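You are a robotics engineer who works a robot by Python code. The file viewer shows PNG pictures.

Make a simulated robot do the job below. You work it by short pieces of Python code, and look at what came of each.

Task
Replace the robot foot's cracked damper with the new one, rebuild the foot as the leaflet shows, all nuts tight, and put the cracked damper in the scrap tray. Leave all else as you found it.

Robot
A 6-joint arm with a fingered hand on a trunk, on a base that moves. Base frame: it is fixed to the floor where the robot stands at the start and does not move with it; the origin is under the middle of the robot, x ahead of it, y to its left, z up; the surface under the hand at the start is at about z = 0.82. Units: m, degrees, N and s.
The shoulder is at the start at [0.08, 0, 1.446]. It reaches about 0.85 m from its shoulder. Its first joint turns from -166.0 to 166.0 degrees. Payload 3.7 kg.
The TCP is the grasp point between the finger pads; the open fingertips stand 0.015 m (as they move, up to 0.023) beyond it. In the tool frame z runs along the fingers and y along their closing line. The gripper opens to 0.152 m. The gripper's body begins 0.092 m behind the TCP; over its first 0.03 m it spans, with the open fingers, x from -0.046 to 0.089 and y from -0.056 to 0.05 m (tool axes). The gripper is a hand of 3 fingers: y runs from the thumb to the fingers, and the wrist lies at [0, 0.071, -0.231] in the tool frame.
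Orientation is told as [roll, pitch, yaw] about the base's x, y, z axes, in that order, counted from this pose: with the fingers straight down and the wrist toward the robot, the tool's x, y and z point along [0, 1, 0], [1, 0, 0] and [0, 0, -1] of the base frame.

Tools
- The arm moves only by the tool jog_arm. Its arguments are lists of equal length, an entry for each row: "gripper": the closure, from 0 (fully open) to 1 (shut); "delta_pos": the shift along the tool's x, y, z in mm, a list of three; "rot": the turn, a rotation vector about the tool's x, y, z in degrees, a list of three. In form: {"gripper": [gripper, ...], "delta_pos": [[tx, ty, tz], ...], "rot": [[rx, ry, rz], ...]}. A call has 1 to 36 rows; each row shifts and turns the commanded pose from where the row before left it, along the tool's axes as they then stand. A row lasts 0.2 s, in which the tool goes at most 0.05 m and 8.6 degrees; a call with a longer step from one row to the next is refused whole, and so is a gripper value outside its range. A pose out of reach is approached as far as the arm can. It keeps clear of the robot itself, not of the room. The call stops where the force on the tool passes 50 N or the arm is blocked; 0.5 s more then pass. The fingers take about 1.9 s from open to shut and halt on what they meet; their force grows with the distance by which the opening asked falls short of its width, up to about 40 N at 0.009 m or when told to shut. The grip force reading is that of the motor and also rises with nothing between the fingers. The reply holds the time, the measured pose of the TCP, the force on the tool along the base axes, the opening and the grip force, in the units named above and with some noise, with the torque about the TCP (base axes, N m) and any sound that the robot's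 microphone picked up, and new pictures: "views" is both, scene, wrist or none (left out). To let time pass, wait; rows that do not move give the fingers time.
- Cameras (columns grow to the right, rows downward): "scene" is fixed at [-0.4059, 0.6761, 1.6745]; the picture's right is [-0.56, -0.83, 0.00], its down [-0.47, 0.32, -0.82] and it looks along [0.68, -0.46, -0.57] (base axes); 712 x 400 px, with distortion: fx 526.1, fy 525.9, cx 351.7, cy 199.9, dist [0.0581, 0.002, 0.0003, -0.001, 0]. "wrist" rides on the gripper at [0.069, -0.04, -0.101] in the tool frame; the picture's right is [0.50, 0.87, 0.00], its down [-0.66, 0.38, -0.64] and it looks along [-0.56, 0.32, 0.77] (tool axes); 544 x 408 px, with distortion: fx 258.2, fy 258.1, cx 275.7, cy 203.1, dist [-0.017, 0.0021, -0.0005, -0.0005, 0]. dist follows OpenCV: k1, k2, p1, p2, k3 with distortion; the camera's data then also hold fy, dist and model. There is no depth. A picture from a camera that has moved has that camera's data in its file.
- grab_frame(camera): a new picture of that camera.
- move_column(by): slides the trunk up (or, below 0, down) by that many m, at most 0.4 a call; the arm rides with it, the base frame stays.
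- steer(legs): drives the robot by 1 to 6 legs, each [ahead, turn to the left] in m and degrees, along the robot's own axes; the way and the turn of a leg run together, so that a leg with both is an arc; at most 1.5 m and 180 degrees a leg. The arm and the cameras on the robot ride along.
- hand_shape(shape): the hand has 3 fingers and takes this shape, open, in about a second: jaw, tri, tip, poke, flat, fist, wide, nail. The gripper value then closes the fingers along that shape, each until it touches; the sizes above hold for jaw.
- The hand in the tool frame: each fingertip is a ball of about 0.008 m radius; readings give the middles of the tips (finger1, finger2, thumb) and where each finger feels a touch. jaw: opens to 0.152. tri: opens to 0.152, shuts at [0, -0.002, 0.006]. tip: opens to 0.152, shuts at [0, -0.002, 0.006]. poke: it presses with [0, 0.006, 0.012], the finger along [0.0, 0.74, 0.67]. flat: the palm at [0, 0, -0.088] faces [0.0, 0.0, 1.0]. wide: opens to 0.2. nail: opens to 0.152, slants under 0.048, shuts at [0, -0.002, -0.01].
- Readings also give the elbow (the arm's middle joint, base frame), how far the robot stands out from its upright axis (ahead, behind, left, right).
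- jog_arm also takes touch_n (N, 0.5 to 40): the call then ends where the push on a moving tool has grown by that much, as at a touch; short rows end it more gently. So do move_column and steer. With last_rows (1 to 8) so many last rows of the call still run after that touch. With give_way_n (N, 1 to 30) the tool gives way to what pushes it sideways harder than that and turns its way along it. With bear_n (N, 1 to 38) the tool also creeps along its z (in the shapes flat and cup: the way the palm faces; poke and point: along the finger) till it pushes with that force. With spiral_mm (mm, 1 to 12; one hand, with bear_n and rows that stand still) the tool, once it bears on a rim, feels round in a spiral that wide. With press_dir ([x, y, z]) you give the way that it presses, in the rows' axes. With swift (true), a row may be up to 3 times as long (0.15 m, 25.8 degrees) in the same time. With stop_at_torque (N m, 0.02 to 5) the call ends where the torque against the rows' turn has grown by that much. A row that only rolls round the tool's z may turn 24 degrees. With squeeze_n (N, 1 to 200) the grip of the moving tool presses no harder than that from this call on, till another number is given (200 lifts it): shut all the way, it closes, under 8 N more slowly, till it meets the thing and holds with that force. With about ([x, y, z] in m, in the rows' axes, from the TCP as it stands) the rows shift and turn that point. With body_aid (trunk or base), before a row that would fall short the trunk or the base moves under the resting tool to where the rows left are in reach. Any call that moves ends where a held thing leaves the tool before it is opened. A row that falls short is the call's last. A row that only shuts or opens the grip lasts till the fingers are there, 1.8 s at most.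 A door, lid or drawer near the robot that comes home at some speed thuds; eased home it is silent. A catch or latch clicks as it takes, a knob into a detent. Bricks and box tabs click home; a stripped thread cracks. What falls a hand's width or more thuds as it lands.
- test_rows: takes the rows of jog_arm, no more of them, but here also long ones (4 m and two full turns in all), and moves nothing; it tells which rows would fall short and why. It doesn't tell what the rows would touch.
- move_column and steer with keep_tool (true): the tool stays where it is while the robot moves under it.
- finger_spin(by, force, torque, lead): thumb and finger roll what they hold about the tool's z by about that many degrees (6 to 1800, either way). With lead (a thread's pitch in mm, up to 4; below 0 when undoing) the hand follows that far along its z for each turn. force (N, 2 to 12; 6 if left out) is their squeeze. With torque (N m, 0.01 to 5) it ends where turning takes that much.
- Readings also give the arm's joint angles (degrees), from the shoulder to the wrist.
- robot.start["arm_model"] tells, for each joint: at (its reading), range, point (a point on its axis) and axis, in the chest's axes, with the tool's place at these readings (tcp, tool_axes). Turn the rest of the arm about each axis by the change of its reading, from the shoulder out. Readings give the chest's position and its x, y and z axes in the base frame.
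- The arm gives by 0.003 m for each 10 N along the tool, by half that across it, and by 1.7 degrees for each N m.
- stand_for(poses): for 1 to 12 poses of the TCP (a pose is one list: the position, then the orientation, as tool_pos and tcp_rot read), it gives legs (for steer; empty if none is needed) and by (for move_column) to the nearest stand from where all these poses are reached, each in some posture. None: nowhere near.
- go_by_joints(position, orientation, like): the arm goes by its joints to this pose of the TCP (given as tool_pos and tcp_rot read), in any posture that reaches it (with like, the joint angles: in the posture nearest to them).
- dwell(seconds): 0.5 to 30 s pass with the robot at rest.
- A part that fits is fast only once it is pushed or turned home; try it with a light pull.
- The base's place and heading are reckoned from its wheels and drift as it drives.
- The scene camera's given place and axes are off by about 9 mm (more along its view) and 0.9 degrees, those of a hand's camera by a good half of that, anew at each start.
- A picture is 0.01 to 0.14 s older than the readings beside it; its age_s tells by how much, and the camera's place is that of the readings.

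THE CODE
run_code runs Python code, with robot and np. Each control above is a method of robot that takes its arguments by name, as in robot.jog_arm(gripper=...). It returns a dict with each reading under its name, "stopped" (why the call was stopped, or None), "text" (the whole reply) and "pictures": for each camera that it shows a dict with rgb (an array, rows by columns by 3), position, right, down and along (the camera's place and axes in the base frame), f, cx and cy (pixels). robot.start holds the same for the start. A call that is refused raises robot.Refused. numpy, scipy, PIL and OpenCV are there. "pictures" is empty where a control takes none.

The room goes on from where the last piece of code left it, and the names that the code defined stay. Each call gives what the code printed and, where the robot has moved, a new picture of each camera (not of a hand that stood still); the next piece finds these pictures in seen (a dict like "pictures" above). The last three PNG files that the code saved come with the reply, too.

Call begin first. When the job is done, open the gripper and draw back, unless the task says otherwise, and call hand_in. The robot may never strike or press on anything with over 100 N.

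Request:
begin()

```text
The code runs in /workdir/runs/start0.
time_s: 0.0
tool_pos: [0.5371, -0.0309, 0.9226]
tcp_rot: [0.0, 0.0, 0.0]
force: [0.2, -0.2, 0.8]
ft_torque: [-0.01, -0.02, -0.02]
width: 0.1518
grasp_force: 0.2
shape: jaw
fingertips: [[0.0726, 0.0424, 0.0059], [-0.073, 0.0415, 0.0063], [-0.0005, -0.0843, 0.0065]]
joint angles: [3.3, 50.2, 0.0, 25.0, -2.3, -115.2, -3.5]
elbow: [0.3636, -0.015, 1.2545]
trunk travel left (down, up): [-0.806, 0.034]
robot x, y, heading: [-0.0009, 0.0012, -0.2]
stands out: [0.66, 0.268, 0.304, 0.304]
chest position: [0.0004, 0.0008, 1.4448]
chest axes: [[1.0, 0.0, 0.0], [0.0, 1.0, 0.0], [0.0, 0.0, 1.0]]
at 0 s; pictures: scene, wrist
```

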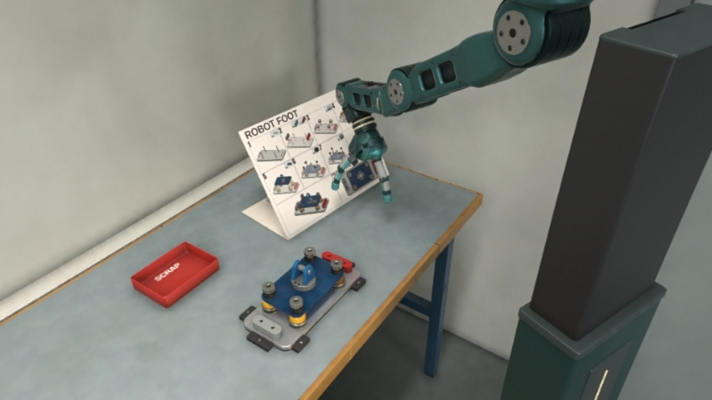

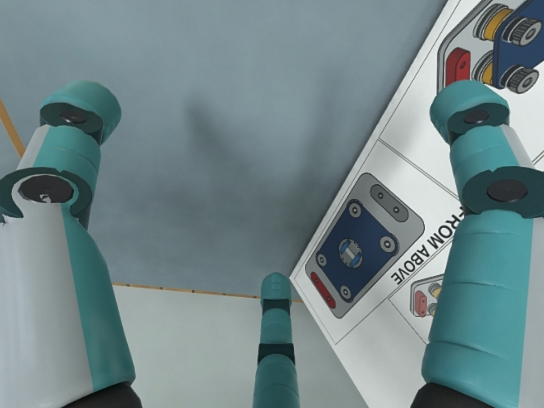

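```python
from PIL import Image
import cv2, json
s=robot.start
for k,v in s.items():
    if k!='pictures': print(k, v)
for c,p in s['pictures'].items():
    print(c,{k:v for k,v in p.items() if k!='rgb'})
im=Image.fromarray(s['pictures']['scene']['rgb'])
im.crop((220,80,420,250)).resize((1200,1020),Image.LANCZOS).save('a.png')
im.crop((220,230,400,370)).resize((1260,980),Image.LANCZOS).save('b.png')
```

```text
stopped None
text time_s: 0.0
tool_pos: [0.5371, -0.0309, 0.9226]
tcp_rot: [0.0, 0.0, 0.0]
force: [0.2, -0.2, 0.8]
ft_torque: [-0.01, -0.02, -0.02]
width: 0.1518
grasp_force: 0.2
shape: jaw
fingertips: [[0.0726, 0.0424, 0.0059], [-0.073, 0.0415, 0.0063], [-0.0005, -0.0843, 0.0065]]
joint angles: [3.3, 50.2, 0.0, 25.0, -2.3, -115.2, -3.5]
elbow: [0.3636, -0.015, 1.2545]
trunk travel left (down, up): [-0.806, 0.034]
robot x, y, heading: [-0.0009, 0.0012, -0.2]
stands out: [0.66, 0.268, 0.304, 0.304]
chest position: [0.0004, 0.0008, 1.4448]
chest axes: [[1.0, 0.0, 0.0], [0.0, 1.0, 0.0], [0.0, 0.0, 1.0]]
time_s 0.0
tool_pos [0.5371, -0.0309, 0.9226]
tcp_rot [0.0, 0.0, 0.0]
force [0.2, -0.2, 0.8]
ft_torque [-0.01, -0.02, -0.02]
width 0.1518
grasp_force 0.2
shape jaw
fingertips [[0.0726, 0.0424, 0.0059], [-0.073, 0.0415, 0.0063], [-0.0005, -0.0843, 0.0065]]
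joint angles [3.3, 50.2, 0.0, 25.0, -2.3, -115.2, -3.5]
elbow [0.3636, -0.015, 1.2545]
trunk travel left (down, up) [-0.806, 0.034]
robot x, y, heading [-0.0009, 0.0012, -0.2]
stands out [0.66, 0.268, 0.304, 0.304]
chest position [0.0004, 0.0008, 1.4448]
chest axes [[1.0, 0.0, 0.0], [0.0, 1.0, 0.0], [0.0, 0.0, 1.0]]
arm_model {'at': [3.29, 50.18, 0.0, 25.05, -2.33, -115.17, -3.51], 'range': [[-164.0, 164.0], [-66.0, 124.0], [0.0, 0.0], [2.0, 147.0], [-164.0, 164.0], [-115.0, 55.0], [-172.0, 172.0]], 'point': [[0.0799, 0.0, 0.0983], [0.0799, 0.0, 0.0001], [0.1585, -0.0045, -0.0655], [0.3641, -0.0163, -0.1916], [0.436, -0.0204, -0.2468], [0.6078, -0.0303, -0.2922], [0.5628, -0.0303, -0.3458]], 'axis': [[0.0, 0.0, -1.0], [-0.0573, -0.9984, 0.0], [0.0, 0.0, 0.0], [-0.0573, -0.9984, 0.0], [0.9654, -0.0554, -0.2549], [-0.0469, -0.9981, 0.0393], [-0.6427, 0.0, -0.7661]], 'slides': [False, False, False, False, False, False, False], 'tcp': [0.5371, -0.0303, -0.5227], 'tool_axes': [[0.0, 1.0, 0.0], [1.0, 0.0, 0.0001], [0.0001, 0.0, -1.0]]}
scene {'position': array([-0.4059,  0.6761,  1.6745]), 'right': array([-0.56  , -0.8285,  0.    ]), 'down': array([-0.4684,  0.3166, -0.8248]), 'along': array([ 0.6834, -0.4619, -0.5654]), 'f': 526.1, 'cx': 351.7, 'cy': 199.9, 'fy': 525.9, 'dist': array([ 0.0581,  0.002 ,  0.0003, -0.001 ,  0.    ]), 'model': 'radial', 'age_s': 0.119}
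wrist {'position': array([0.4972, 0.0387, 1.0228]), 'right': array([ 0.8664,  0.4994, -0.001 ]), 'down': array([ 0.3829, -0.6629,  0.6434]), 'along': array([ 0.3206, -0.5578, -0.7655]), 'f': 258.2, 'cx': 275.7, 'cy': 203.1, 'fy': 258.1, 'dist': array([-0.017 ,  0.0021, -0.0005, -0.0005,  0.    ]), 'model': 'radial', 'age_s': 0.097}
at 0 s; pictures: a.png, b.png
```

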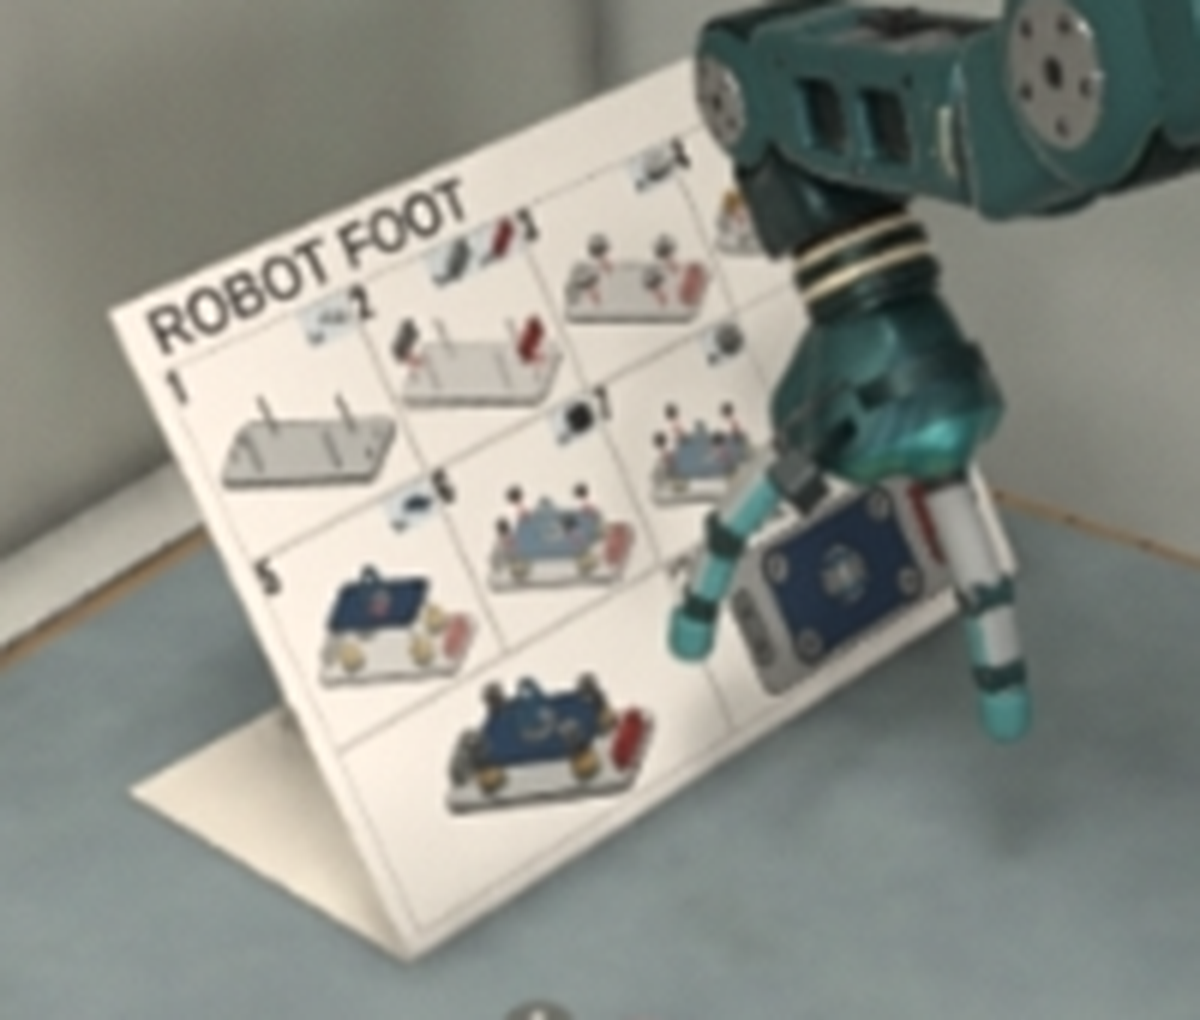

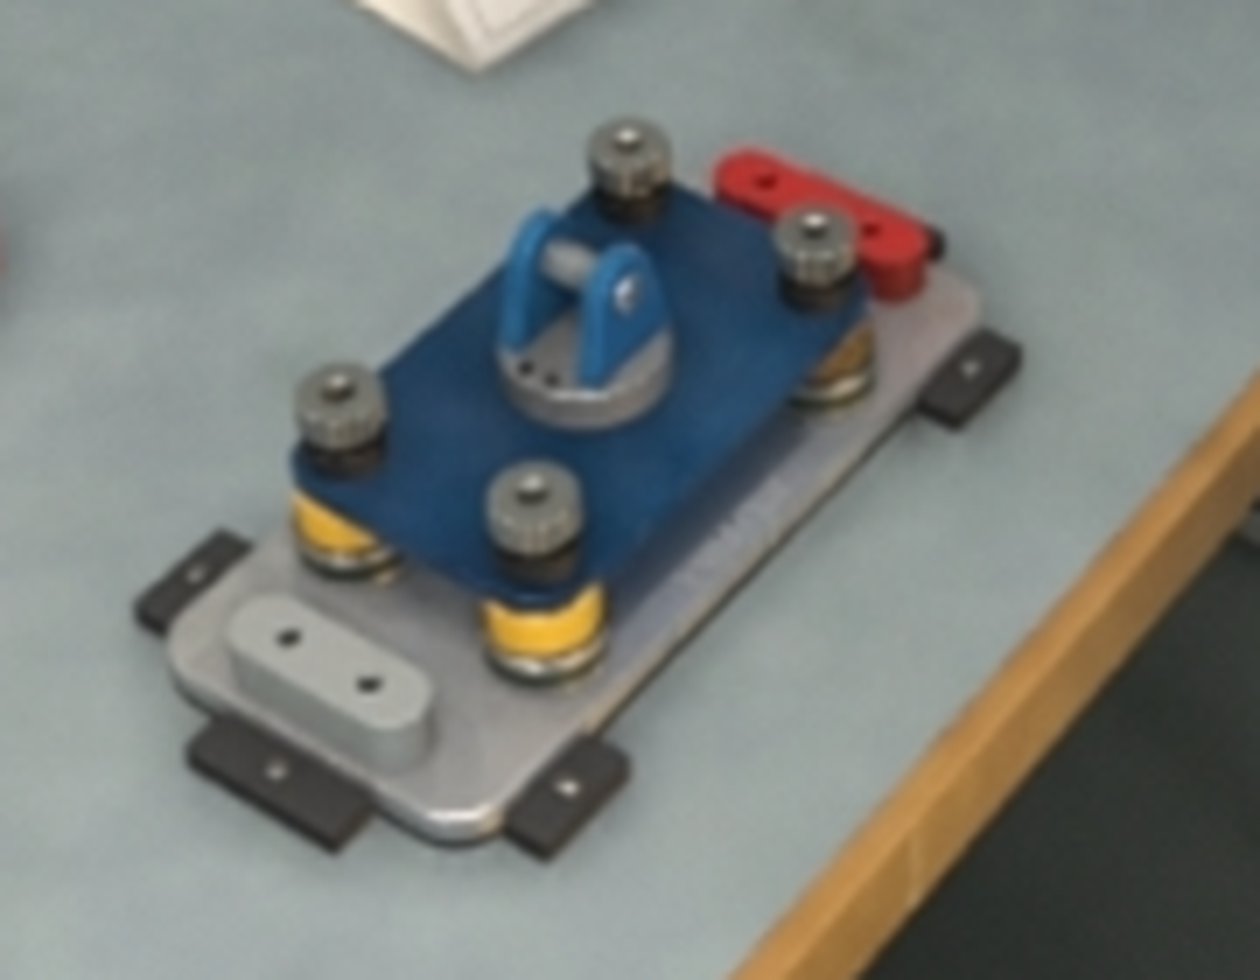

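```python
from scipy.spatial.transform import Rotation as Rot
R0=np.array([[0,1,0],[1,0,0],[0,0,-1.]]).T
def rpy2R(r): return Rot.from_euler('xyz',r,degrees=True).as_matrix()@R0
def R2rpy(R): return Rot.from_matrix(R@R0.T).as_euler('xyz',degrees=True)
def Kd(p): return np.array([[p['f'],0,p['cx']],[0,p.get('fy',p['f']),p['cy']],[0,0,1]]), np.array(p['dist'])
def ray(p,u,v):
    K,d=Kd(p); x,y=cv2.undistortPoints(np.array([[[u,v]]],float),K,d)[0,0]
    r=x*p['right']+y*p['down']+p['along']; return r/np.linalg.norm(r)
def onz(p,u,v,z):
    r=ray(p,u,v); return p['position']+r*(z-p['position'][2])/r[2]
def proj(p,X):
    X=np.atleast_2d(X)-p['position']; C=np.c_[X@p['right'],X@p['down'],X@p['along']]
    K,d=Kd(p); return cv2.projectPoints(C,np.zeros(3),np.zeros(3),K,d)[0][:,0]
def tri(obs):
    A=np.zeros((3,3));b=np.zeros(3)
    for p,u,v in obs:
        r=ray(p,u,v);M=np.eye(3)-np.outer(r,r);A+=M;b+=M@p['position']
    X=np.linalg.solve(A,b)
    return X,[np.round(proj(p,X)[0]-[u,v],1) for p,u,v in obs]
np.set_printoptions(precision=4,suppress=True,linewidth=150)
sc=robot.start['pictures']['scene']
for n,(u,v,z) in dict(n1=(268.5,286,.88),n2=(296,300,.88),n3=(336,262.5,.88),n4=(309.5,250,.88),tray=(175,275,.83),leafBL=(288,240,.82),leafBR=(388,175,.82),leafback=(242,212,.82),edge1=(300,395,.82),corner=(482,196,.82),far=(255,168,.82)).items():
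    print(n,onz(sc,u,v,z))
w=robot.start['pictures']['wrist']
print(onz(w,290,277,.82),onz(w,445,5,.82))
```

```text
n1 [0.3832 0.3586 0.88  ]
n2 [0.3134 0.3301 0.88  ]
n3 [0.3657 0.1976 0.88  ]
n4 [0.4377 0.2252 0.88  ]
tray [0.5888 0.5013 0.83  ]
leafBL [0.5673 0.2168 0.82  ]
leafBR [ 0.6768 -0.1909  0.82  ]
leafback [0.748  0.2631 0.82  ]
edge1 [0.1505 0.4155 0.82  ]
corner [ 0.4322 -0.3458  0.82  ]
far [0.9441 0.1304 0.82  ]
[ 0.6642 -0.2127  0.82  ] [0.5932 0.0853 0.82  ]
at 0 s; pictures: none, as the robot has not moved
```

```python
last=robot.start
G=0.0
def upd(r):
    global last
    last=r; return r
def pose():
    return np.array(last['tool_pos']),rpy2R(last['tcp_rot'])
def mkrows(p,rpy=None,step=0.03,astep=7,p0=None,Rs=None,g=None):
    if p0 is None: p0,Rs=pose()
    p=np.array(p,float); R1=Rs if rpy is None else rpy2R(rpy)
    rv=Rot.from_matrix(Rs.T@R1).as_rotvec()
    n=int(max(1,np.ceil(np.linalg.norm(p-p0)/step),np.ceil(np.degrees(np.linalg.norm(rv))/astep)))
    dp=[];ro=[];R=Rs.copy()
    for i in range(n):
        dp.append((R.T@(p-p0)/n*1000).tolist()); ro.append((np.degrees(rv)/n).tolist())
        R=R@Rot.from_rotvec(rv/n).as_matrix()
    return dict(gripper=[G if g is None else g]*n,delta_pos=dp,rot=ro)
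def brief(r):
    print('t',r['time_s'],'pos',r['tool_pos'],'rot',r['tcp_rot'],'F',r['force'],'T',r['ft_torque'],'w',r['width'],'gf',r['grasp_force'],'J',r['joint angles'],'stop',r['stopped'])
    known=('time_s','tool_pos','tcp_rot','force:','ft_torque','width','grasp_force','shape','fingertips','joint angles','elbow','trunk travel','robot x','stands out','chest ')
    for l in r['text'].split('\n'):
        if l.strip() and not l.startswith(known): print('   >>',l)
def move(p,rpy=None,step=0.03,astep=7,views='none',quiet=False,**kw):
    rows=mkrows(p,rpy,step,astep)
    n=len(rows['gripper'])
    for i in range(0,n,36):
        r=upd(robot.jog_arm(**{k:v[i:i+36] for k,v in rows.items()},views=views,**kw))
        if r['stopped']: break
    if not quiet or r['stopped']: brief(r)
    return r
def test(p,rpy=None):
    r=robot.test_rows(**mkrows(p,rpy,0.1,20)); print(p,rpy,r['text'])
test([0.45,-0.03,1.05],[0,0,0])
test([0.45,-0.03,1.05],[0,0,60])
test([0.42,-0.03,1.0],[0,-20,70])
for y in (-135,-90,-45,0,45,90,135,170):
    test([0.375,0.28,0.9],[0,0,y])
```

```text
[0.45, -0.03, 1.05] [0, 0, 0] would fall short: row 1, 2 (row 1: joint 5 at its end (1 is at the shoulder); short by 0.077 m and 0.0 degrees; no clear posture reaches the last pose from here; with body_aid the robot looks for a place from which the rows are in reach)
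fingertips at the last pose, as now bent (base frame): [[0.492, 0.044, 1.044], [0.492, -0.102, 1.044], [0.366, -0.029, 1.044]]
[0.45, -0.03, 1.05] [0, 0, 60] would fall short: row 1, 2, 3 (row 1: joint 5 at its end (1 is at the shoulder); short by 0.051 m and 19.0 degrees; no clear posture reaches the last pose from here; with body_aid the robot looks for a place from which the rows are in reach)
fingertips at the last pose, as now bent (base frame): [[0.408, 0.043, 1.044], [0.534, -0.03, 1.044], [0.408, -0.102, 1.044]]
[0.42, -0.03, 1.0] [0, -20, 70] would fall short: row 1, 2, 3, 4 (row 1: joint 5 at its end (1 is at the shoulder); short by 0.035 m and 18.0 degrees; no clear posture reaches the last pose from here; it does with the tool turned by [13.0, -26.0, -7.0] degrees about the base axes; with body_aid the robot looks for a place from which the rows are in reach)
fingertips at the last pose, as now bent (base frame): [[0.366, 0.035, 1.009], [0.503, -0.015, 1.009], [0.394, -0.102, 0.966]]
[0.375, 0.28, 0.9] [0, 0, -135] would fall short: row 1, 2, 3, 4, 5, 6, 7 (row 1: joint 5 at its end (1 is at the shoulder); short by 0.043 m and 16.0 degrees; no clear posture reaches the last pose from here; it does with the base 0.1 m ahead and 0.0 to the left; it does with the tool turned by [0.0, -15.0, 0.0] degrees about the base axes; with body_aid the robot looks for a place from which the rows are in reach)
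fingertips at the last pose, as now bent (base frame): [[0.397, 0.199, 0.894], [0.294, 0.303, 0.894], [0.435, 0.34, 0.894]]
[0.375, 0.28, 0.9] [0, 0, -90] would fall short: row 1, 2, 3, 4, 5 (row 1: joint 5 at its end (1 is at the shoulder); short by 0.066 m and 17.0 degrees; another posture of the arm reaches the last pose; with body_aid the robot looks for a place from which the rows are in reach)
fingertips at the last pose, as now bent (base frame): [[0.448, 0.239, 0.894], [0.302, 0.239, 0.894], [0.375, 0.365, 0.894]]
[0.375, 0.28, 0.9] [0, 0, -45] would fall short: row 1, 2, 3, 4 (row 1: joint 5 at its end (1 is at the shoulder); short by 0.084 m and 11.0 degrees; another posture of the arm reaches the last pose; with body_aid the robot looks for a place from which the rows are in reach)
fingertips at the last pose, as now bent (base frame): [[0.456, 0.302, 0.894], [0.353, 0.199, 0.894], [0.316, 0.34, 0.894]]
[0.375, 0.28, 0.9] [0, 0, 0] would fall short: row 1, 2, 3, 4 (row 1: joint 5 at its end (1 is at the shoulder); short by 0.084 m and 0.0 degrees; no clear posture reaches the last pose from here; it does with the base 0.3 m ahead and 0.0 to the left; it does with the tool turned by [21.0, -21.0, 0.0] degrees about the base axes; with body_aid the robot looks for a place from which the rows are in reach)
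fingertips at the last pose, as now bent (base frame): [[0.417, 0.354, 0.894], [0.417, 0.208, 0.894], [0.291, 0.281, 0.894]]
[0.375, 0.28, 0.9] [0, 0, 45] would fall short: row 1, 2, 3, 4 (row 1: joint 5 at its end (1 is at the shoulder); short by 0.084 m and 11.0 degrees; no clear posture reaches the last pose from here; it does with the base 0.6 m ahead and 0.0 to the left; it does with the tool turned by [21.0, -21.0, 0.0] degrees about the base axes; with body_aid the robot looks for a place from which the rows are in reach)
fingertips at the last pose, as now bent (base frame): [[0.353, 0.362, 0.894], [0.456, 0.259, 0.894], [0.316, 0.221, 0.894]]
[0.375, 0.28, 0.9] [0, 0, 90] would fall short: row 1, 2, 3, 4, 5 (row 1: joint 5 at its end (1 is at the shoulder); short by 0.066 m and 17.0 degrees; no clear posture reaches the last pose from here; it does with the tool turned by [15.0, 0.0, 0.0] degrees about the base axes; with body_aid the robot looks for a place from which the rows are in reach)
fingertips at the last pose, as now bent (base frame): [[0.302, 0.323, 0.894], [0.448, 0.323, 0.894], [0.375, 0.197, 0.894]]
[0.375, 0.28, 0.9] [0, 0, 135] would fall short: row 1, 2, 3, 4, 5, 6, 7 (row 1: joint 5 at its end (1 is at the shoulder); short by 0.046 m and 18.0 degrees; another posture of the arm reaches the last pose; with body_aid the robot looks for a place from which the rows are in reach)
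fingertips at the last pose, as now bent (base frame): [[0.294, 0.259, 0.894], [0.397, 0.362, 0.894], [0.434, 0.221, 0.894]]
[0.375, 0.28, 0.9] [0, 0, 170] would fall short: row 1, 2, 3, 4, 5, 6, 7, 8, 9 (row 1: joint 5 at its end (1 is at the shoulder); short by 0.033 m and 16.0 degrees; another posture of the arm reaches the last pose; with body_aid the robot looks for a place from which the rows are in reach)
fingertips at the last pose, as now bent (base frame): [[0.321, 0.216, 0.894], [0.346, 0.36, 0.894], [0.458, 0.266, 0.894]]
at 0 s; pictures: scene, wrist
```

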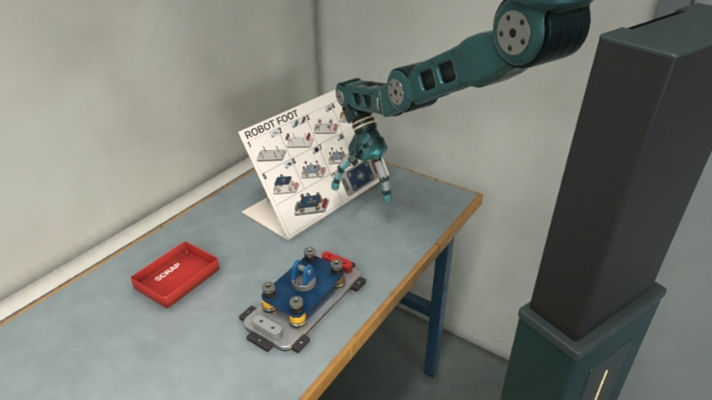

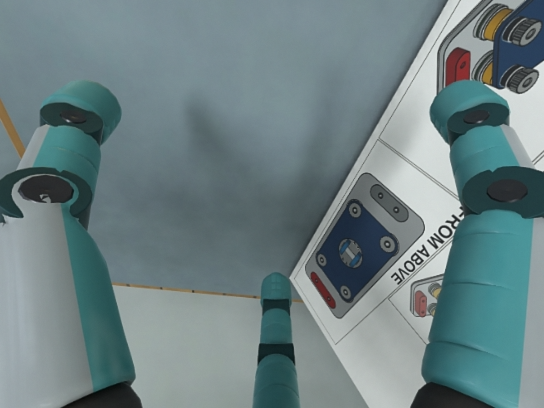

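```python
from scipy.optimize import least_squares
am=robot.start['arm_model']
AT=np.array(am['at']);PT=np.array(am['point']);AX=np.array(am['axis']);RG=np.array(am['range'])
IDX=[0,1,3,4,5,6]
def fk(q,chest=None,full=False):
    R=np.eye(3);t=np.zeros(3);pts=[]
    for i in IDX:
        a=AX[i]/np.linalg.norm(AX[i])
        Ri=Rot.from_rotvec(a*np.radians(q[i]-AT[i])).as_matrix()
        pts.append(R@PT[i]+t)
        t=t+R@(PT[i]-Ri@PT[i]);R=R@Ri
    p=R@np.array(am['tcp'])+t;Rt=R@np.array(am['tool_axes']).T
    cp,cR=chest if chest is not None else getchest()
    if full: return cp+cR@p,cR@Rt,[cp+cR@x for x in pts]
    return cp+cR@p,cR@Rt
def getchest(): return np.array(last['chest position']),np.array(last['chest axes']).T
def ik(p,rpy,q0,chest=None):
    R1=rpy2R(rpy) if np.ndim(rpy)==1 else rpy
    def f(x):
        q=np.zeros(7);q[IDX]=x;pp,R=fk(q,chest)
        return np.r_[(pp-p)*3,Rot.from_matrix(R@R1.T).as_rotvec()]
    x0=np.clip(np.array(q0,float)[IDX],RG[IDX,0]+.01,RG[IDX,1]-.01)
    s=least_squares(f,x0,bounds=(RG[IDX,0],RG[IDX,1]),x_scale=50,max_nfev=60)
    q=np.zeros(7);q[IDX]=s.x
    return q,np.linalg.norm(s.fun)
def ikall(p,rpy,chest=None):
    out=[]
    cp,cR=chest if chest is not None else getchest()
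    d=cR.T@(np.array(p)-cp); a=-np.degrees(np.arctan2(d[1],d[0]-.08))
    for j5 in (-130,-45,45,130):
      for j6 in (-60,30):
        for j7 in (-110,0,110):
            q,e=ik(p,rpy,[a,30,0,60,j5,j6,j7],chest)
            if e<2e-3 and not any(np.abs(q-o).max()<2 for o in out): out.append(q)
    return out
import time
t=time.time()
for y in range(-180,180,30):
    print(y,[np.round(q).tolist() for q in ikall([0.375,0.28,0.9],[0,0,y])])
print(time.time()-t)
```

```text
-180 [[-51.0, 10.0, 0.0, 91.0, -31.0, -76.0, -128.0]]
-150 [[-46.0, 7.0, 0.0, 95.0, -12.0, -64.0, -162.0]]
-120 [[-40.0, 7.0, 0.0, 95.0, 14.0, -64.0, 158.0]]
-90 [[-35.0, 11.0, 0.0, 90.0, 33.0, -77.0, 125.0]]
-60 [[-33.0, 17.0, 0.0, 82.0, 40.0, -94.0, 98.0]]
-30 [[-34.0, 23.0, 0.0, 71.0, 38.0, -110.0, 73.0]]
0 []
30 []
60 []
90 []
120 [[-53.0, 23.0, 0.0, 72.0, -39.0, -108.0, -75.0]]
150 [[-53.0, 16.0, 0.0, 83.0, -40.0, -92.0, -101.0]]
17.851859092712402
at 0 s; pictures: none, as the robot has not moved
```

```python
AXn=[a/np.linalg.norm(a) if np.linalg.norm(a)>0 else a for a in AX]
KS=[np.array([[0,-a[2],a[1]],[a[2],0,-a[0]],[-a[1],a[0],0]]) for a in AXn]
KS2=[k@k for k in KS]; TCP0=np.array(am['tcp']); TA0=np.array(am['tool_axes']).T
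def fk(q,chest=None,full=False):
    R=np.eye(3);t=np.zeros(3);pts=[];axs=[]
    for i in IDX:
        th=np.radians(q[i]-AT[i])
        Ri=np.eye(3)+np.sin(th)*KS[i]+(1-np.cos(th))*KS2[i]
        pts.append(R@PT[i]+t);axs.append(R@AXn[i])
        t=t+R@(PT[i]-Ri@PT[i]);R=R@Ri
    p=R@TCP0+t;Rt=R@TA0
    cp,cR=chest if chest is not None else getchest()
    if full: return cp+cR@p,cR@Rt,np.array([cp+cR@x for x in pts]),np.array([cR@a for a in axs])
    return cp+cR@p,cR@Rt
def ik(p,rpy,q0,chest=None):
    R1=rpy2R(rpy) if np.ndim(rpy)==1 else rpy
    q=np.array(q0,float)
    for it in range(40):
        pp,R,pts,axs=fk(q,chest,True)
        e=np.r_[(p-pp)*3,cv2.Rodrigues(R1@R.T)[0][:,0]]
        if np.linalg.norm(e)<1e-4: break
        J=np.r_[np.cross(axs,pp-pts).T*3,axs.T]
        dq=J.T@np.linalg.solve(J@J.T+1e-3*np.eye(6),e)
        dq*=min(1,0.5/np.abs(dq).max())
        q[IDX]=np.clip(q[IDX]+np.degrees(dq),RG[IDX,0],RG[IDX,1])
    return q,np.linalg.norm(e)
w=robot.start['pictures']['wrist']; p0=np.array(robot.start['tool_pos']);Rs=rpy2R(robot.start['tcp_rot'])
CAMT=Rs.T@(w['position']-p0); CAMR=Rs.T@np.c_[w['right'],w['down'],w['along']]
print(CAMT,CAMR)
def campose(c,target,roll):
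    a=np.array(target,float)-c;a/=np.linalg.norm(a)
    r=np.cross(a,[0,0,1.]) if abs(a[2])<.999 else np.array([0,-1.,0]);r/=np.linalg.norm(r);d=np.cross(a,r)
    Rc=np.c_[r,d,a]@Rot.from_euler('z',roll,degrees=True).as_matrix()
    Rt=Rc@CAMR.T
    return np.array(c)-Rt@CAMT,R2rpy(Rt)
for roll in range(-180,180,30):
    p,r=campose(np.array([0.42,-0.04,1.12]),[0.68,0.02,0.96],roll)
    print(roll,p,np.round(r),[np.round(q).tolist() for q in ikall(p,r)])
```

```text
[ 0.0696 -0.0399 -0.1002] [[ 0.4994 -0.6629 -0.5578]
 [ 0.8664  0.3829  0.3206]
 [ 0.001  -0.6434  0.7655]]
-180 [ 0.5257 -0.0157  1.0514] [-17.  -9.  74.] []
-150 [ 0.5256 -0.0142  1.0517] [  1. -29.  53.] []
-120 [ 0.5258 -0.0129  1.0526] [ 29. -40.  21.] []
-90 [ 0.5265 -0.0123  1.0539] [ 61. -35. -15.] []
-60 [ 0.5274 -0.0125  1.0553] [ 83. -18. -41.] []
-30 [ 0.5282 -0.0134  1.0562] [ 95.   4. -58.] [[34.0, 11.0, 0.0, 68.0, 94.0, -107.0, -9.0]]
0 [ 0.5287 -0.0148  1.0566] [100.  30. -72.] [[27.0, 1.0, 0.0, 70.0, 118.0, -88.0, -4.0]]
30 [ 0.5289 -0.0164  1.0563] [ 98.  55. -89.] [[9.0, -8.0, 0.0, 77.0, 153.0, -63.0, -13.0]]
60 [ 0.5286 -0.0176  1.0554] [  59.   77. -141.] [[-14.0, -9.0, 0.0, 87.0, -151.0, -51.0, -47.0], [-14.0, -9.0, 0.0, 87.0, 29.0, 51.0, 133.0]]
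90 [ 0.528  -0.0182  1.0541] [-20.  65. 127.] [[-25.0, -4.0, 0.0, 97.0, -107.0, -62.0, -76.0]]
120 [ 0.5271 -0.018   1.0528] [-29.  40. 104.] [[-24.0, 5.0, 0.0, 104.0, -81.0, -81.0, -89.0]]
150 [ 0.5263 -0.0171  1.0518] [-26.  15.  90.] [[-17.0, 15.0, 0.0, 107.0, -61.0, -101.0, -92.0]]
at 0 s; pictures: none, as the robot has not moved
```

```python
def jrows(q1,q0=None,step=0.03,astep=7,g=None):
    q0=np.array(last['joint angles']) if q0 is None else np.array(q0)
    N=200;P=[fk(q0+(np.array(q1)-q0)*s) for s in np.linspace(0,1,N+1)]
    keep=[0]
    for i in range(1,N+1):
        a=P[keep[-1]];b=P[i]
        if np.linalg.norm(a[0]-b[0])>step or np.degrees(np.linalg.norm(cv2.Rodrigues(a[1].T@b[1])[0]))>astep: keep.append(i-1 if i-1>keep[-1] else i)
    if keep[-1]!=N: keep.append(N)
    dp=[];ro=[]
    for i,j in zip(keep,keep[1:]):
        a=P[i];b=P[j];dp.append((a[1].T@(b[0]-a[0])*1000).tolist());ro.append(np.degrees(cv2.Rodrigues(a[1].T@b[1])[0][:,0]).tolist())
    return dict(gripper=[G if g is None else g]*len(dp),delta_pos=dp,rot=ro),[P[i] for i in keep]
def runrows(rows,views='none',**kw):
    n=len(rows['gripper'])
    for i in range(0,n,36):
        r=upd(robot.jog_arm(**{k:v[i:i+36] for k,v in rows.items()},views=views,**kw))
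        if r['stopped']: break
    brief(r);return r
p,r=campose(np.array([0.37,-0.05,1.14]),[0.68,0.02,0.96],120)
qs=ikall(p,r);print(p,r,qs)
rows,P=jrows(qs[0])
tips=np.array([[0.073, 0.042, 0.014], [-0.073, 0.042, 0.014], [0, -0.084, 0.014]])
for pp,R in P: print(pp,np.round(R2rpy(R)),np.round((pp+tips@R.T),3).tolist())
print(robot.test_rows(**rows)['text'])
```

```text
[ 0.4788 -0.0282  1.0755] [-30.6451  40.1129 102.4574] [array([-26.7409,  -2.1837,   0.    , 117.2563, -81.5641, -84.2799, -92.8549])]
[ 0.5373 -0.0295  0.9221] [ 0.  0. -0.] [[0.579, 0.044, 0.908], [0.579, -0.102, 0.908], [0.453, -0.029, 0.908]]
[ 0.5457 -0.0271  0.9144] [-1. -3.  6.] [[0.581, 0.05, 0.901], [0.596, -0.095, 0.904], [0.463, -0.036, 0.896]]
[ 0.5532 -0.0243  0.9086] [-3. -6. 12.] [[0.58, 0.055, 0.895], [0.611, -0.087, 0.903], [0.473, -0.043, 0.886]]
[ 0.5595 -0.0213  0.9044] [-5. -8. 19.] [[0.578, 0.061, 0.89], [0.624, -0.078, 0.903], [0.483, -0.049, 0.879]]
[ 0.5647 -0.018   0.902 ] [-8. -9. 26.] [[0.575, 0.065, 0.885], [0.635, -0.067, 0.905], [0.493, -0.054, 0.875]]
[ 0.5687 -0.0147  0.9013] [-11. -10.  32.] [[0.571, 0.068, 0.882], [0.643, -0.056, 0.909], [0.502, -0.06, 0.873]]
[ 0.5714 -0.0114  0.9022] [-14. -10.  39.] [[0.565, 0.071, 0.88], [0.65, -0.044, 0.913], [0.511, -0.064, 0.874]]
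[ 0.5728 -0.0083  0.9047] [-17. -10.  46.] [[0.559, 0.072, 0.878], [0.654, -0.031, 0.919], [0.519, -0.069, 0.877]]
[ 0.5729 -0.0054  0.9088] [-19.  -9.  52.] [[0.551, 0.071, 0.878], [0.655, -0.019, 0.926], [0.527, -0.072, 0.883]]
[ 0.5717 -0.003   0.9143] [-22.  -7.  58.] [[0.543, 0.069, 0.879], [0.655, -0.007, 0.934], [0.533, -0.075, 0.891]]
[ 0.5692 -0.0011  0.9214] [-25.  -5.  64.] [[0.534, 0.066, 0.882], [0.652, 0.004, 0.942], [0.538, -0.078, 0.902]]
[0.5655 0.0001 0.93  ] [-27.  -2.  70.] [[0.525, 0.061, 0.886], [0.647, 0.014, 0.952], [0.542, -0.08, 0.915]]
[0.5605 0.0007 0.9401] [-29.   2.  75.] [[0.516, 0.055, 0.891], [0.64, 0.023, 0.962], [0.545, -0.083, 0.931]]
[0.5537 0.0003 0.953 ] [-30.   6.  80.] [[0.505, 0.046, 0.9], [0.63, 0.032, 0.973], [0.546, -0.084, 0.95]]
[ 0.5454 -0.0012  0.9677] [-32.  11.  85.] [[0.494, 0.036, 0.911], [0.619, 0.038, 0.986], [0.545, -0.086, 0.972]]
[ 0.5358 -0.0038  0.9843] [-32.  16.  89.] [[0.482, 0.024, 0.924], [0.606, 0.043, 0.999], [0.541, -0.088, 0.996]]
[ 0.5247 -0.0075  1.0027] [-33.  21.  93.] [[0.47, 0.011, 0.94], [0.592, 0.045, 1.013], [0.536, -0.09, 1.022]]
[ 0.5123 -0.0125  1.0229] [-32.  27.  96.] [[0.457, -0.004, 0.958], [0.576, 0.044, 1.028], [0.528, -0.091, 1.051]]
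[ 0.4972 -0.0193  1.0471] [-32.  33.  99.] [[0.442, -0.021, 0.982], [0.558, 0.041, 1.046], [0.517, -0.094, 1.083]]
[ 0.4818 -0.0267  1.071 ] [-31.  39. 102.] [[0.427, -0.037, 1.006], [0.54, 0.035, 1.064], [0.504, -0.096, 1.115]]
[ 0.4788 -0.0282  1.0755] [-31.  40. 102.] [[0.424, -0.04, 1.011], [0.537, 0.034, 1.068], [0.501, -0.097, 1.12]]
every row is in reach
fingertips at the last pose, as now bent (base frame): [[0.419, -0.037, 1.017], [0.531, 0.037, 1.074], [0.496, -0.094, 1.126]]
at 0 s; pictures: scene, wrist
```

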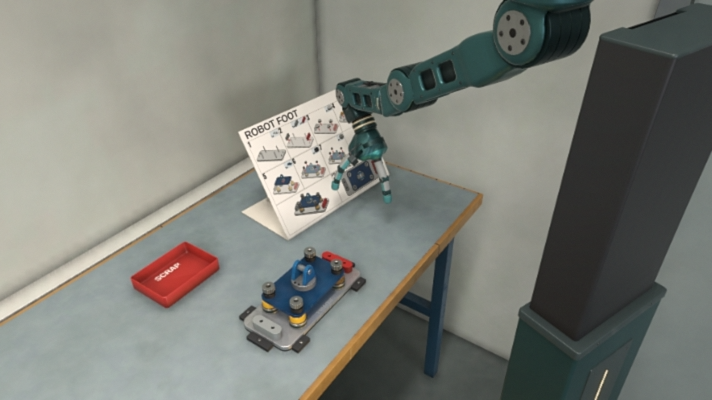

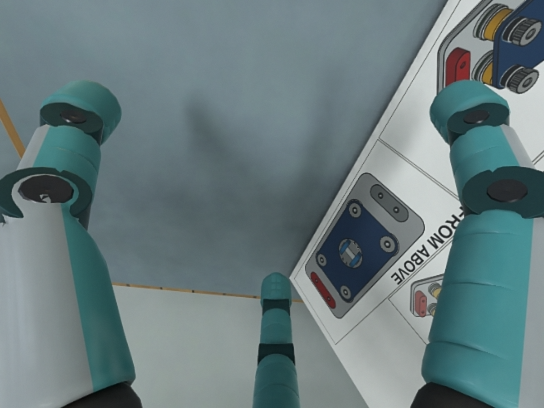

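```python
qa=np.array([3.3,30,0,65,-2.3,-112,-3.5]);qb=qs[0]
for q0,q1 in ((last['joint angles'],qa),(qa,qb)):
    rows,P=jrows(q1,q0)
    for pp,R in P[::2]+P[-1:]: print(pp,np.round(R2rpy(R)),np.round((pp+tips@R.T),3).tolist())
```

```text
[ 0.5373 -0.0295  0.9221] [ 0.  0. -0.] [[0.579, 0.044, 0.908], [0.579, -0.102, 0.908], [0.453, -0.029, 0.908]]
[ 0.5632 -0.031   0.9088] [ -1. -14.   0.] [[0.607, 0.042, 0.904], [0.607, -0.104, 0.906], [0.485, -0.031, 0.875]]
[ 0.5689 -0.0313  0.9149] [ -1. -23.   0.] [[0.613, 0.042, 0.917], [0.613, -0.104, 0.92], [0.497, -0.032, 0.869]]
[ 0.5689 -0.0313  0.9149] [ -1. -23.   0.] [[0.613, 0.042, 0.917], [0.613, -0.104, 0.92], [0.497, -0.032, 0.869]]
[ 0.5689 -0.0313  0.9149] [ -1. -23.   0.] [[0.613, 0.042, 0.917], [0.613, -0.104, 0.92], [0.497, -0.032, 0.869]]
[ 0.572  -0.0244  0.9169] [ -8. -26.  14.] [[0.602, 0.056, 0.913], [0.628, -0.087, 0.932], [0.505, -0.043, 0.868]]
[ 0.5722 -0.0175  0.922 ] [-16. -26.  29.] [[0.586, 0.066, 0.911], [0.638, -0.066, 0.946], [0.513, -0.054, 0.873]]
[ 0.5692 -0.0112  0.9301] [-23. -23.  43.] [[0.568, 0.071, 0.909], [0.642, -0.043, 0.961], [0.52, -0.064, 0.885]]
[ 0.5634 -0.0064  0.9409] [-29. -18.  56.] [[0.548, 0.071, 0.909], [0.64, -0.02, 0.976], [0.526, -0.073, 0.903]]
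[ 0.5548 -0.0036  0.9545] [-34. -11.  66.] [[0.527, 0.065, 0.911], [0.632, 0.002, 0.991], [0.53, -0.08, 0.927]]
[ 0.5439 -0.0032  0.9711] [-36.  -2.  76.] [[0.506, 0.052, 0.918], [0.619, 0.02, 1.005], [0.531, -0.086, 0.957]]
[ 0.5293 -0.006   0.9933] [-37.   9.  84.] [[0.483, 0.032, 0.932], [0.6, 0.034, 1.02], [0.529, -0.091, 0.995]]
[ 0.5123 -0.0121  1.0203] [-36.  20.  92.] [[0.461, 0.007, 0.954], [0.578, 0.04, 1.036], [0.523, -0.095, 1.039]]
[ 0.4927 -0.0212  1.0523] [-34.  32.  98.] [[0.439, -0.021, 0.986], [0.553, 0.039, 1.054], [0.512, -0.096, 1.087]]
[ 0.4788 -0.0282  1.0755] [-31.  40. 102.] [[0.424, -0.04, 1.011], [0.537, 0.034, 1.068], [0.501, -0.097, 1.12]]
[ 0.4788 -0.0282  1.0755] [-31.  40. 102.] [[0.424, -0.04, 1.011], [0.537, 0.034, 1.068], [0.501, -0.097, 1.12]]
at 0 s; pictures: none, as the robot has not moved
```

```python
for pp,rr in (([0.47,-0.04,0.96],[0,-40,0]),([0.47,-0.04,0.94],[0,-35,0]),([0.45,-0.04,0.96],[0,-45,0])):
    print(ik(np.array(pp),rr,last['joint angles']))
qa,e=ik(np.array([0.47,-0.04,0.96]),[0,-42,0],last['joint angles'])
for q0,q1 in ((last['joint angles'],qa),(qa,qb)):
    rows,P=jrows(q1,q0)
    for pp,R in P[::2]+P[-1:]: print(pp,np.round(R2rpy(R)),np.round((pp+tips@R.T),3).tolist())
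```

```text
(array([   7.8605,    1.847 ,    0.    ,  112.7887,    0.0016, -114.6463,   -7.8558]), np.float64(2.0779481317255843e-05))
(array([   7.3754,    4.4497,    0.    ,  106.7973,   -0.7121, -115.    ,   -7.6582]), np.float64(0.026135808849321533))
(array([   9.0358,   -4.9077,    0.    ,  118.1903,    0.8275, -108.3528,   -8.7376]), np.float64(5.854157078772849e-07))
[ 0.5373 -0.0295  0.9221] [ 0.  0. -0.] [[0.579, 0.044, 0.908], [0.579, -0.102, 0.908], [0.453, -0.029, 0.908]]
[ 0.5443 -0.0366  0.8959] [  1. -14.  -1.] [[0.589, 0.036, 0.893], [0.588, -0.11, 0.891], [0.466, -0.036, 0.862]]
[ 0.5213 -0.0409  0.9075] [  1. -28.  -1.] [[0.565, 0.032, 0.916], [0.565, -0.114, 0.914], [0.454, -0.04, 0.856]]
[ 0.4791 -0.0405  0.9498] [  0. -40.  -0.] [[0.52, 0.032, 0.966], [0.52, -0.114, 0.966], [0.424, -0.04, 0.885]]
[ 0.47 -0.04  0.96] [ -0. -42.  -0.] [[0.511, 0.033, 0.978], [0.511, -0.113, 0.978], [0.417, -0.04, 0.893]]
[ 0.47 -0.04  0.96] [ -0. -42.  -0.] [[0.511, 0.033, 0.978], [0.511, -0.113, 0.978], [0.417, -0.04, 0.893]]
[ 0.4775 -0.0372  0.9645] [-12. -42.  18.] [[0.505, 0.043, 0.971], [0.529, -0.099, 0.994], [0.428, -0.057, 0.898]]
[ 0.4831 -0.0339  0.9702] [-24. -38.  35.] [[0.496, 0.05, 0.963], [0.543, -0.08, 1.01], [0.439, -0.072, 0.908]]
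[ 0.4868 -0.0307  0.9768] [-32. -32.  50.] [[0.486, 0.052, 0.956], [0.553, -0.059, 1.022], [0.45, -0.085, 0.923]]
[ 0.4888 -0.0282  0.9844] [-38. -23.  61.] [[0.476, 0.049, 0.95], [0.559, -0.039, 1.032], [0.461, -0.096, 0.941]]
[ 0.4895 -0.0265  0.9936] [-41. -14.  70.] [[0.465, 0.041, 0.947], [0.561, -0.019, 1.039], [0.471, -0.104, 0.963]]
[ 0.4892 -0.0258  1.0048] [-42.  -3.  78.] [[0.455, 0.028, 0.948], [0.56, -0.001, 1.045], [0.48, -0.109, 0.99]]
[ 0.4878 -0.0261  1.0187] [-41.   8.  84.] [[0.446, 0.012, 0.955], [0.556, 0.014, 1.05], [0.489, -0.111, 1.02]]
[ 0.4855 -0.0269  1.036 ] [-39.  20.  91.] [[0.437, -0.007, 0.968], [0.551, 0.025, 1.055], [0.495, -0.11, 1.054]]
[ 0.4822 -0.0279  1.057 ] [-35.  31.  97.] [[0.43, -0.026, 0.99], [0.543, 0.032, 1.061], [0.5, -0.104, 1.091]]
[ 0.4788 -0.0282  1.0755] [-31.  40. 102.] [[0.424, -0.04, 1.011], [0.537, 0.034, 1.068], [0.501, -0.097, 1.12]]
[ 0.4788 -0.0282  1.0755] [-31.  40. 102.] [[0.424, -0.04, 1.011], [0.537, 0.034, 1.068], [0.501, -0.097, 1.12]]
at 0 s; pictures: none, as the robot has not moved
```

```python
r=move([0.47,-0.04,0.96],[0,-43,0])
if not r['stopped']:
    rows,P=jrows(qb); r=runrows(rows)
def snap(name=None,cam='wrist',scale=2,rot=0):
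    r=robot.grab_frame(camera=cam); p=r['pictures'][cam]
    if name:
        im=Image.fromarray(p['rgb']); im=im.resize((im.width*scale,im.height*scale),Image.LANCZOS)
        if rot: im=im.rotate(rot,expand=True,resample=Image.BICUBIC)
        im.save(name)
    return p
L1=snap('a.png',rot=-120)
```

```text
t 0.3 pos [0.5371, -0.0309, 0.9227] rot [0.0, 0.0, 0.0] F [0.1, 0.0, -0.5] T [0.04, 0.03, -0.04] w 0.1518 gf 0.0 J [3.3, 50.2, 0.0, 25.0, -2.3, -115.2, -3.5] stop None
   >> out of reach, approached as far as the arm can: row 1 (row 1: joint 5 at its end (1 is at the shoulder); short by 0.012 m and 6.0 degrees)
   >> joints allow a turn about the tool's z of: [170.0, -170.0]
t 4.8 pos [0.4781, -0.0293, 1.0753] rot [-30.7, 40.3, 102.3] F [0.0, -0.2, 0.6] T [-0.02, 0.0, 0.01] w 0.1518 gf 0.0 J [-26.8, -2.4, 0.0, 117.1, -81.9, -84.2, -92.4] stop None
   >> joints allow a turn about the tool's z of: [50.0, -70.0]
at 5 s; pictures: scene, wrist, a.png
```

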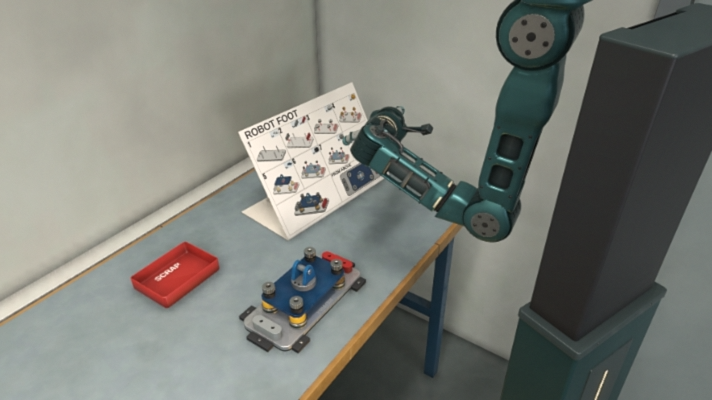

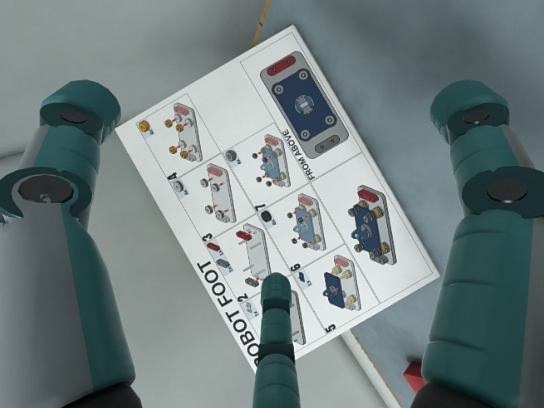

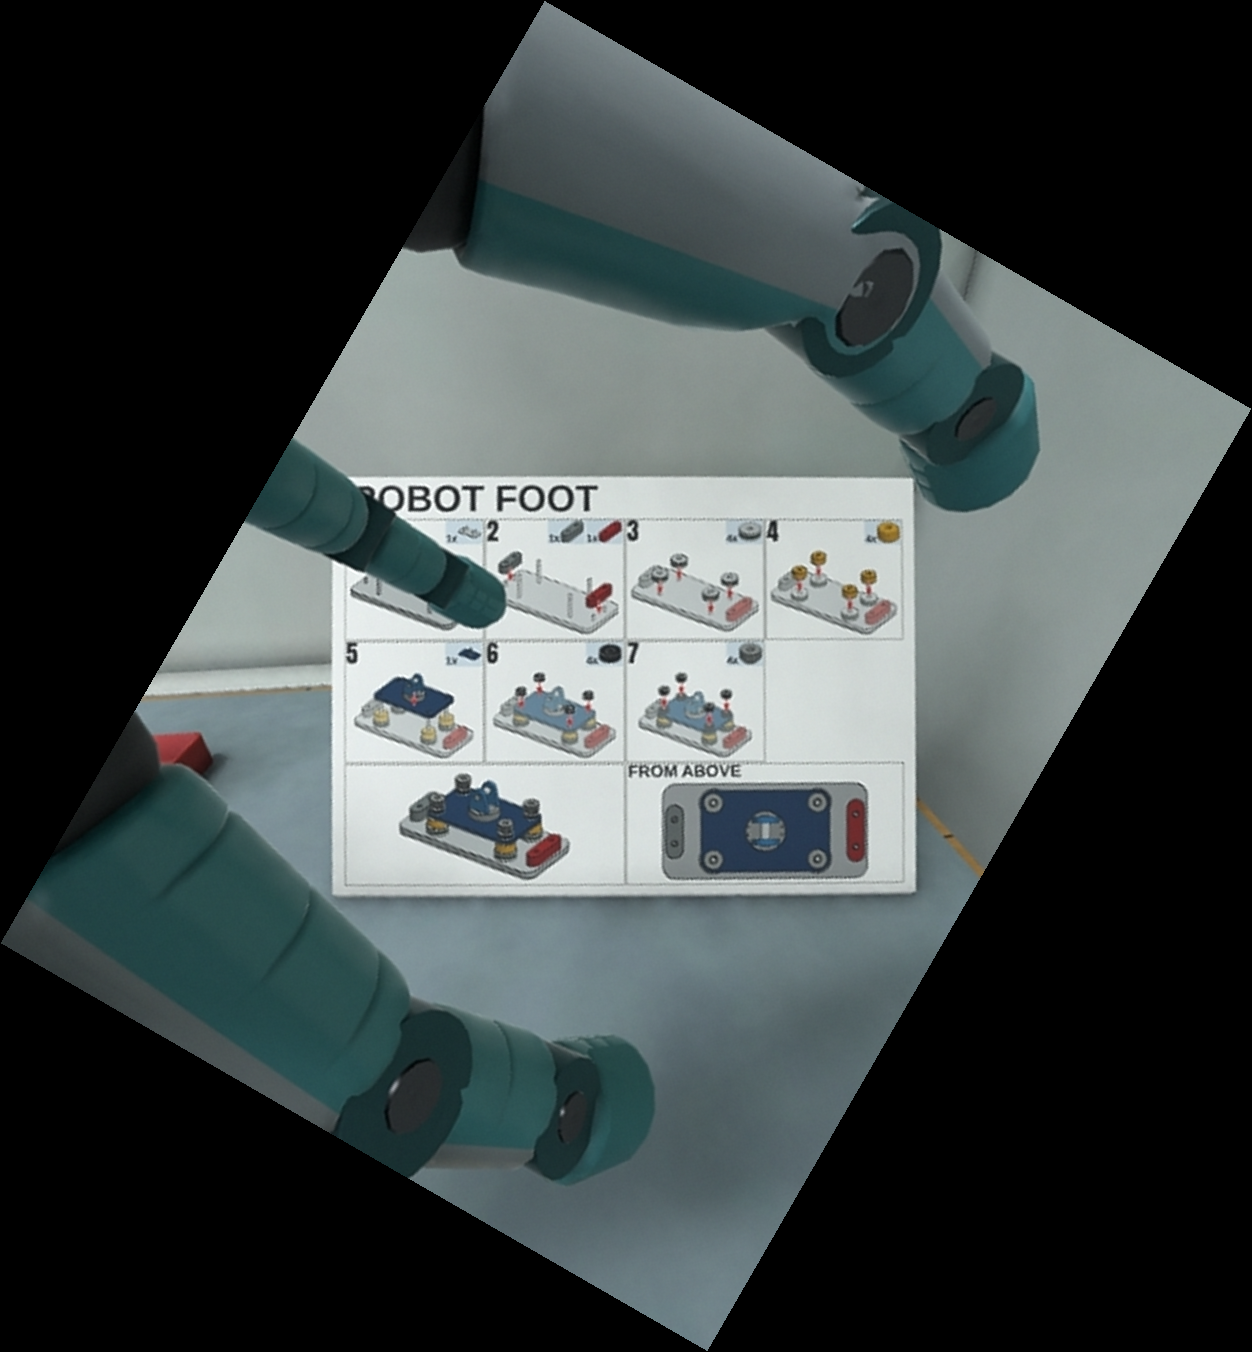

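```python
def bad(r): return bool(r['stopped']) or 'out of reach' in r['text']
def runrows(rows,views='none',quiet=False,**kw):
    n=len(rows['gripper'])
    for i in range(0,n,36):
        r=upd(robot.jog_arm(**{k:v[i:i+36] for k,v in rows.items()},views=views,**kw))
        if bad(r): break
    if not quiet or bad(r): brief(r)
    if 'out of reach' in r['text']: raise RuntimeError('fell short')
    return r
def move(p,rpy=None,step=0.03,astep=7,**kw):
    return runrows(mkrows(p,rpy,step,astep),**kw)
s1=snap(cam='scene')
a=sc['rgb'][80:250,220:400].astype(float);b=s1['rgb'][80:250,220:400].astype(float)
Image.fromarray(np.hstack([a,b,np.clip(128+(a-b)*2,0,255)]).astype(np.uint8)).resize((1620,510)).save('b.png')
# leaflet corners
for u,v in ((293,25),(440,275)): print(onz(L1,u,v,.82))
p,r=campose(np.array([0.47,-0.01,1.08]),[0.68,0.02,0.955],120)
print(p,r,ik(p,r,last['joint angles']),p+tips@rpy2R(r).T)
```

```text
[ 0.6659 -0.2063  0.82  ]
[0.566  0.2105 0.82  ]
[0.5791 0.0029 1.0136] [-29.3606  40.1104  98.6908] (array([-24.8362,  16.7262,   0.    ,  79.5514, -83.8078, -84.6587, -74.7104]), np.float64(4.659311123458374e-05)) [[ 0.5228 -0.0045  0.9498]
 [ 0.6416  0.0603  1.0046]
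 [ 0.5968 -0.0674  1.0584]]
at 5 s; pictures: b.png
```

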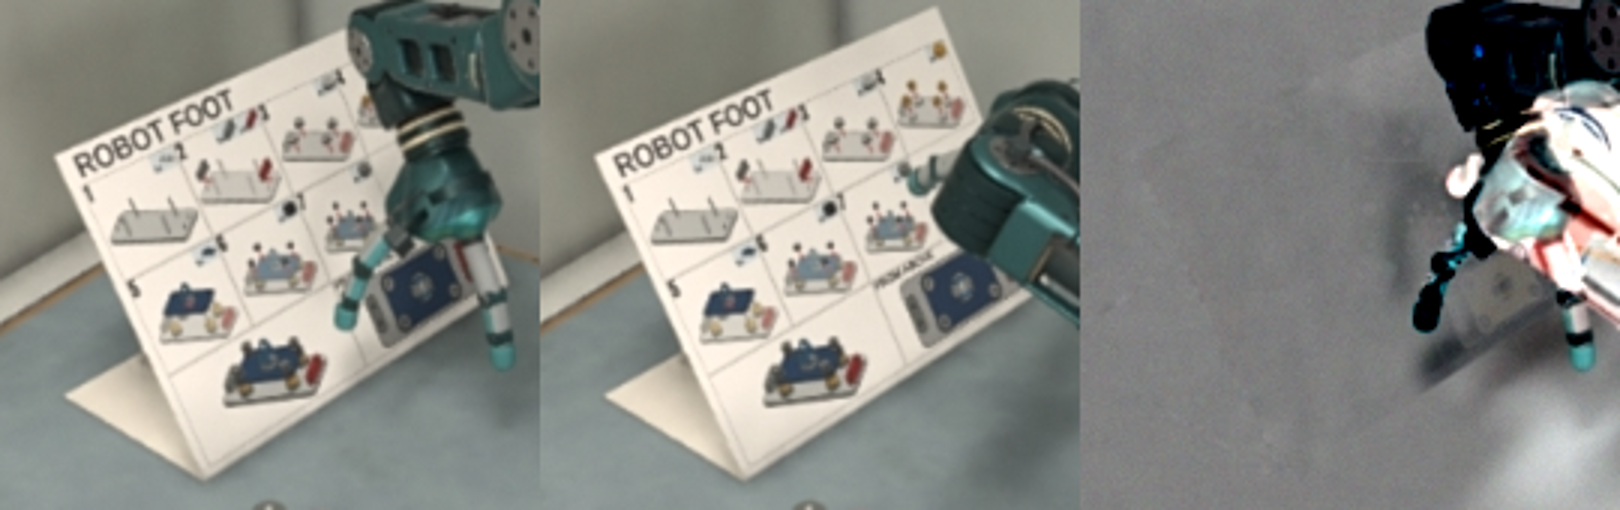

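```python
TL,e=tri([(s1,238.5,131.5),(L1,258,378)]);TR,e2=tri([(s1,352.5,82.5),(L1,116,128)]);print(TL,e,TR,e2)
BR=onz(L1,293,25,.82);BL=onz(L1,440,275,.82)
ex=(BR-BL)/np.linalg.norm(BR-BL);ey=(TR-BR);ey-=ex*(ex@ey);H=np.linalg.norm(ey);ey/=H;nn=np.cross(ex,ey);W=np.linalg.norm(BR-BL);print(ex,ey,nn,W,H)
def rect(pic,O,ex,ey,u0,u1,v0,v1,s):
    uu,vv=np.meshgrid(np.arange(u0,u1,1/s),np.arange(v1,v0,-1/s))
    X=O+uu[...,None]*ex+vv[...,None]*ey
    X=X.reshape(-1,3)-pic['position'];z=X@pic['along'];x=X@pic['right']/z;y=X@pic['down']/z
    k1,k2,p1,p2,k3=pic['dist'];r2=x*x+y*y;f=1+k1*r2+k2*r2*r2
    xd=x*f+2*p1*x*y+p2*(r2+2*x*x);yd=y*f+p1*(r2+2*y*y)+2*p2*x*y
    mx=(xd*pic['f']+pic['cx']).reshape(uu.shape).astype(np.float32);my=(yd*pic['fy']+pic['cy']).reshape(uu.shape).astype(np.float32)
    return cv2.remap(pic['rgb'],mx,my,cv2.INTER_CUBIC)
LP=[]
for i,(u,v) in enumerate(((0.30,0.2),(0.14,0.2))):
    T=BL+u*ex+v*ey
    p,r=campose(T+nn*0.2,T,120)
    q,e=ik(p,r,last['joint angles']);print(p,r,q,e,(p+tips@rpy2R(r).T-BL)@nn)
    if e<1e-3:
        move(p,r);pic=snap();LP.append(pic)
        Image.fromarray(rect(pic,BL,ex,ey,0,W,0,H,3200)).save('ab'[i]+'.png')
```

```text
[0.721  0.2511 1.0817] [array([-0. , -1.9]), array([ 3.1, -0.9])] [ 0.8389 -0.1736  1.0759] [array([ 1.5, -2.1]), array([5.3, 2.1])]
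[ 0.233  -0.9725  0.    ] [0.5508 0.1319 0.8241] [-0.8015 -0.192   0.5664] 0.428558625153298 0.310488338557246
[ 0.6884 -0.0714  1.0242] [-24.154   39.9547 107.3829] [ -9.8417  31.023    0.      60.0309 -81.6465 -64.4167 -76.1433] 4.017559928615495e-05 [0.0882 0.0068 0.0879]
t 6.8 pos [0.6891, -0.0706, 1.0257] rot [-24.7, 39.6, 107.4] F [-1.7, 0.1, 0.8] T [0.05, -0.06, 0.05] w 0.1517 gf 0.0 J [-9.9, 31.0, 0.0, 60.3, -81.4, -64.1, -76.0] stop None
   >> touch: [-, [-0.0812, 0.0414, 0.0126], -]
   >> joints allow a turn about the tool's z of: [280.0, -60.0]
[0.6512 0.0842 1.0242] [-24.154   39.9547 107.3829] [-29.0737  35.2566   0.      52.2449 -83.1895 -83.0354 -69.9179] 5.384851694437299e-06 [0.0882 0.0068 0.0879]
t 8.6 pos [0.6505, 0.0841, 1.0223] rot [-24.2, 40.0, 107.2] F [-1.2, 0.2, 0.4] T [0.01, 0.0, 0.07] w 0.1518 gf 0.0 J [-29.2, 35.4, 0.0, 51.2, -83.4, -83.2, -68.9] stop None
   >> touch: [-, [-0.0827, 0.0424, 0.0118], -]
   >> joints allow a turn about the tool's z of: [270.0, -80.0]
at 9 s; pictures: scene, wrist, a.png, b.png
```

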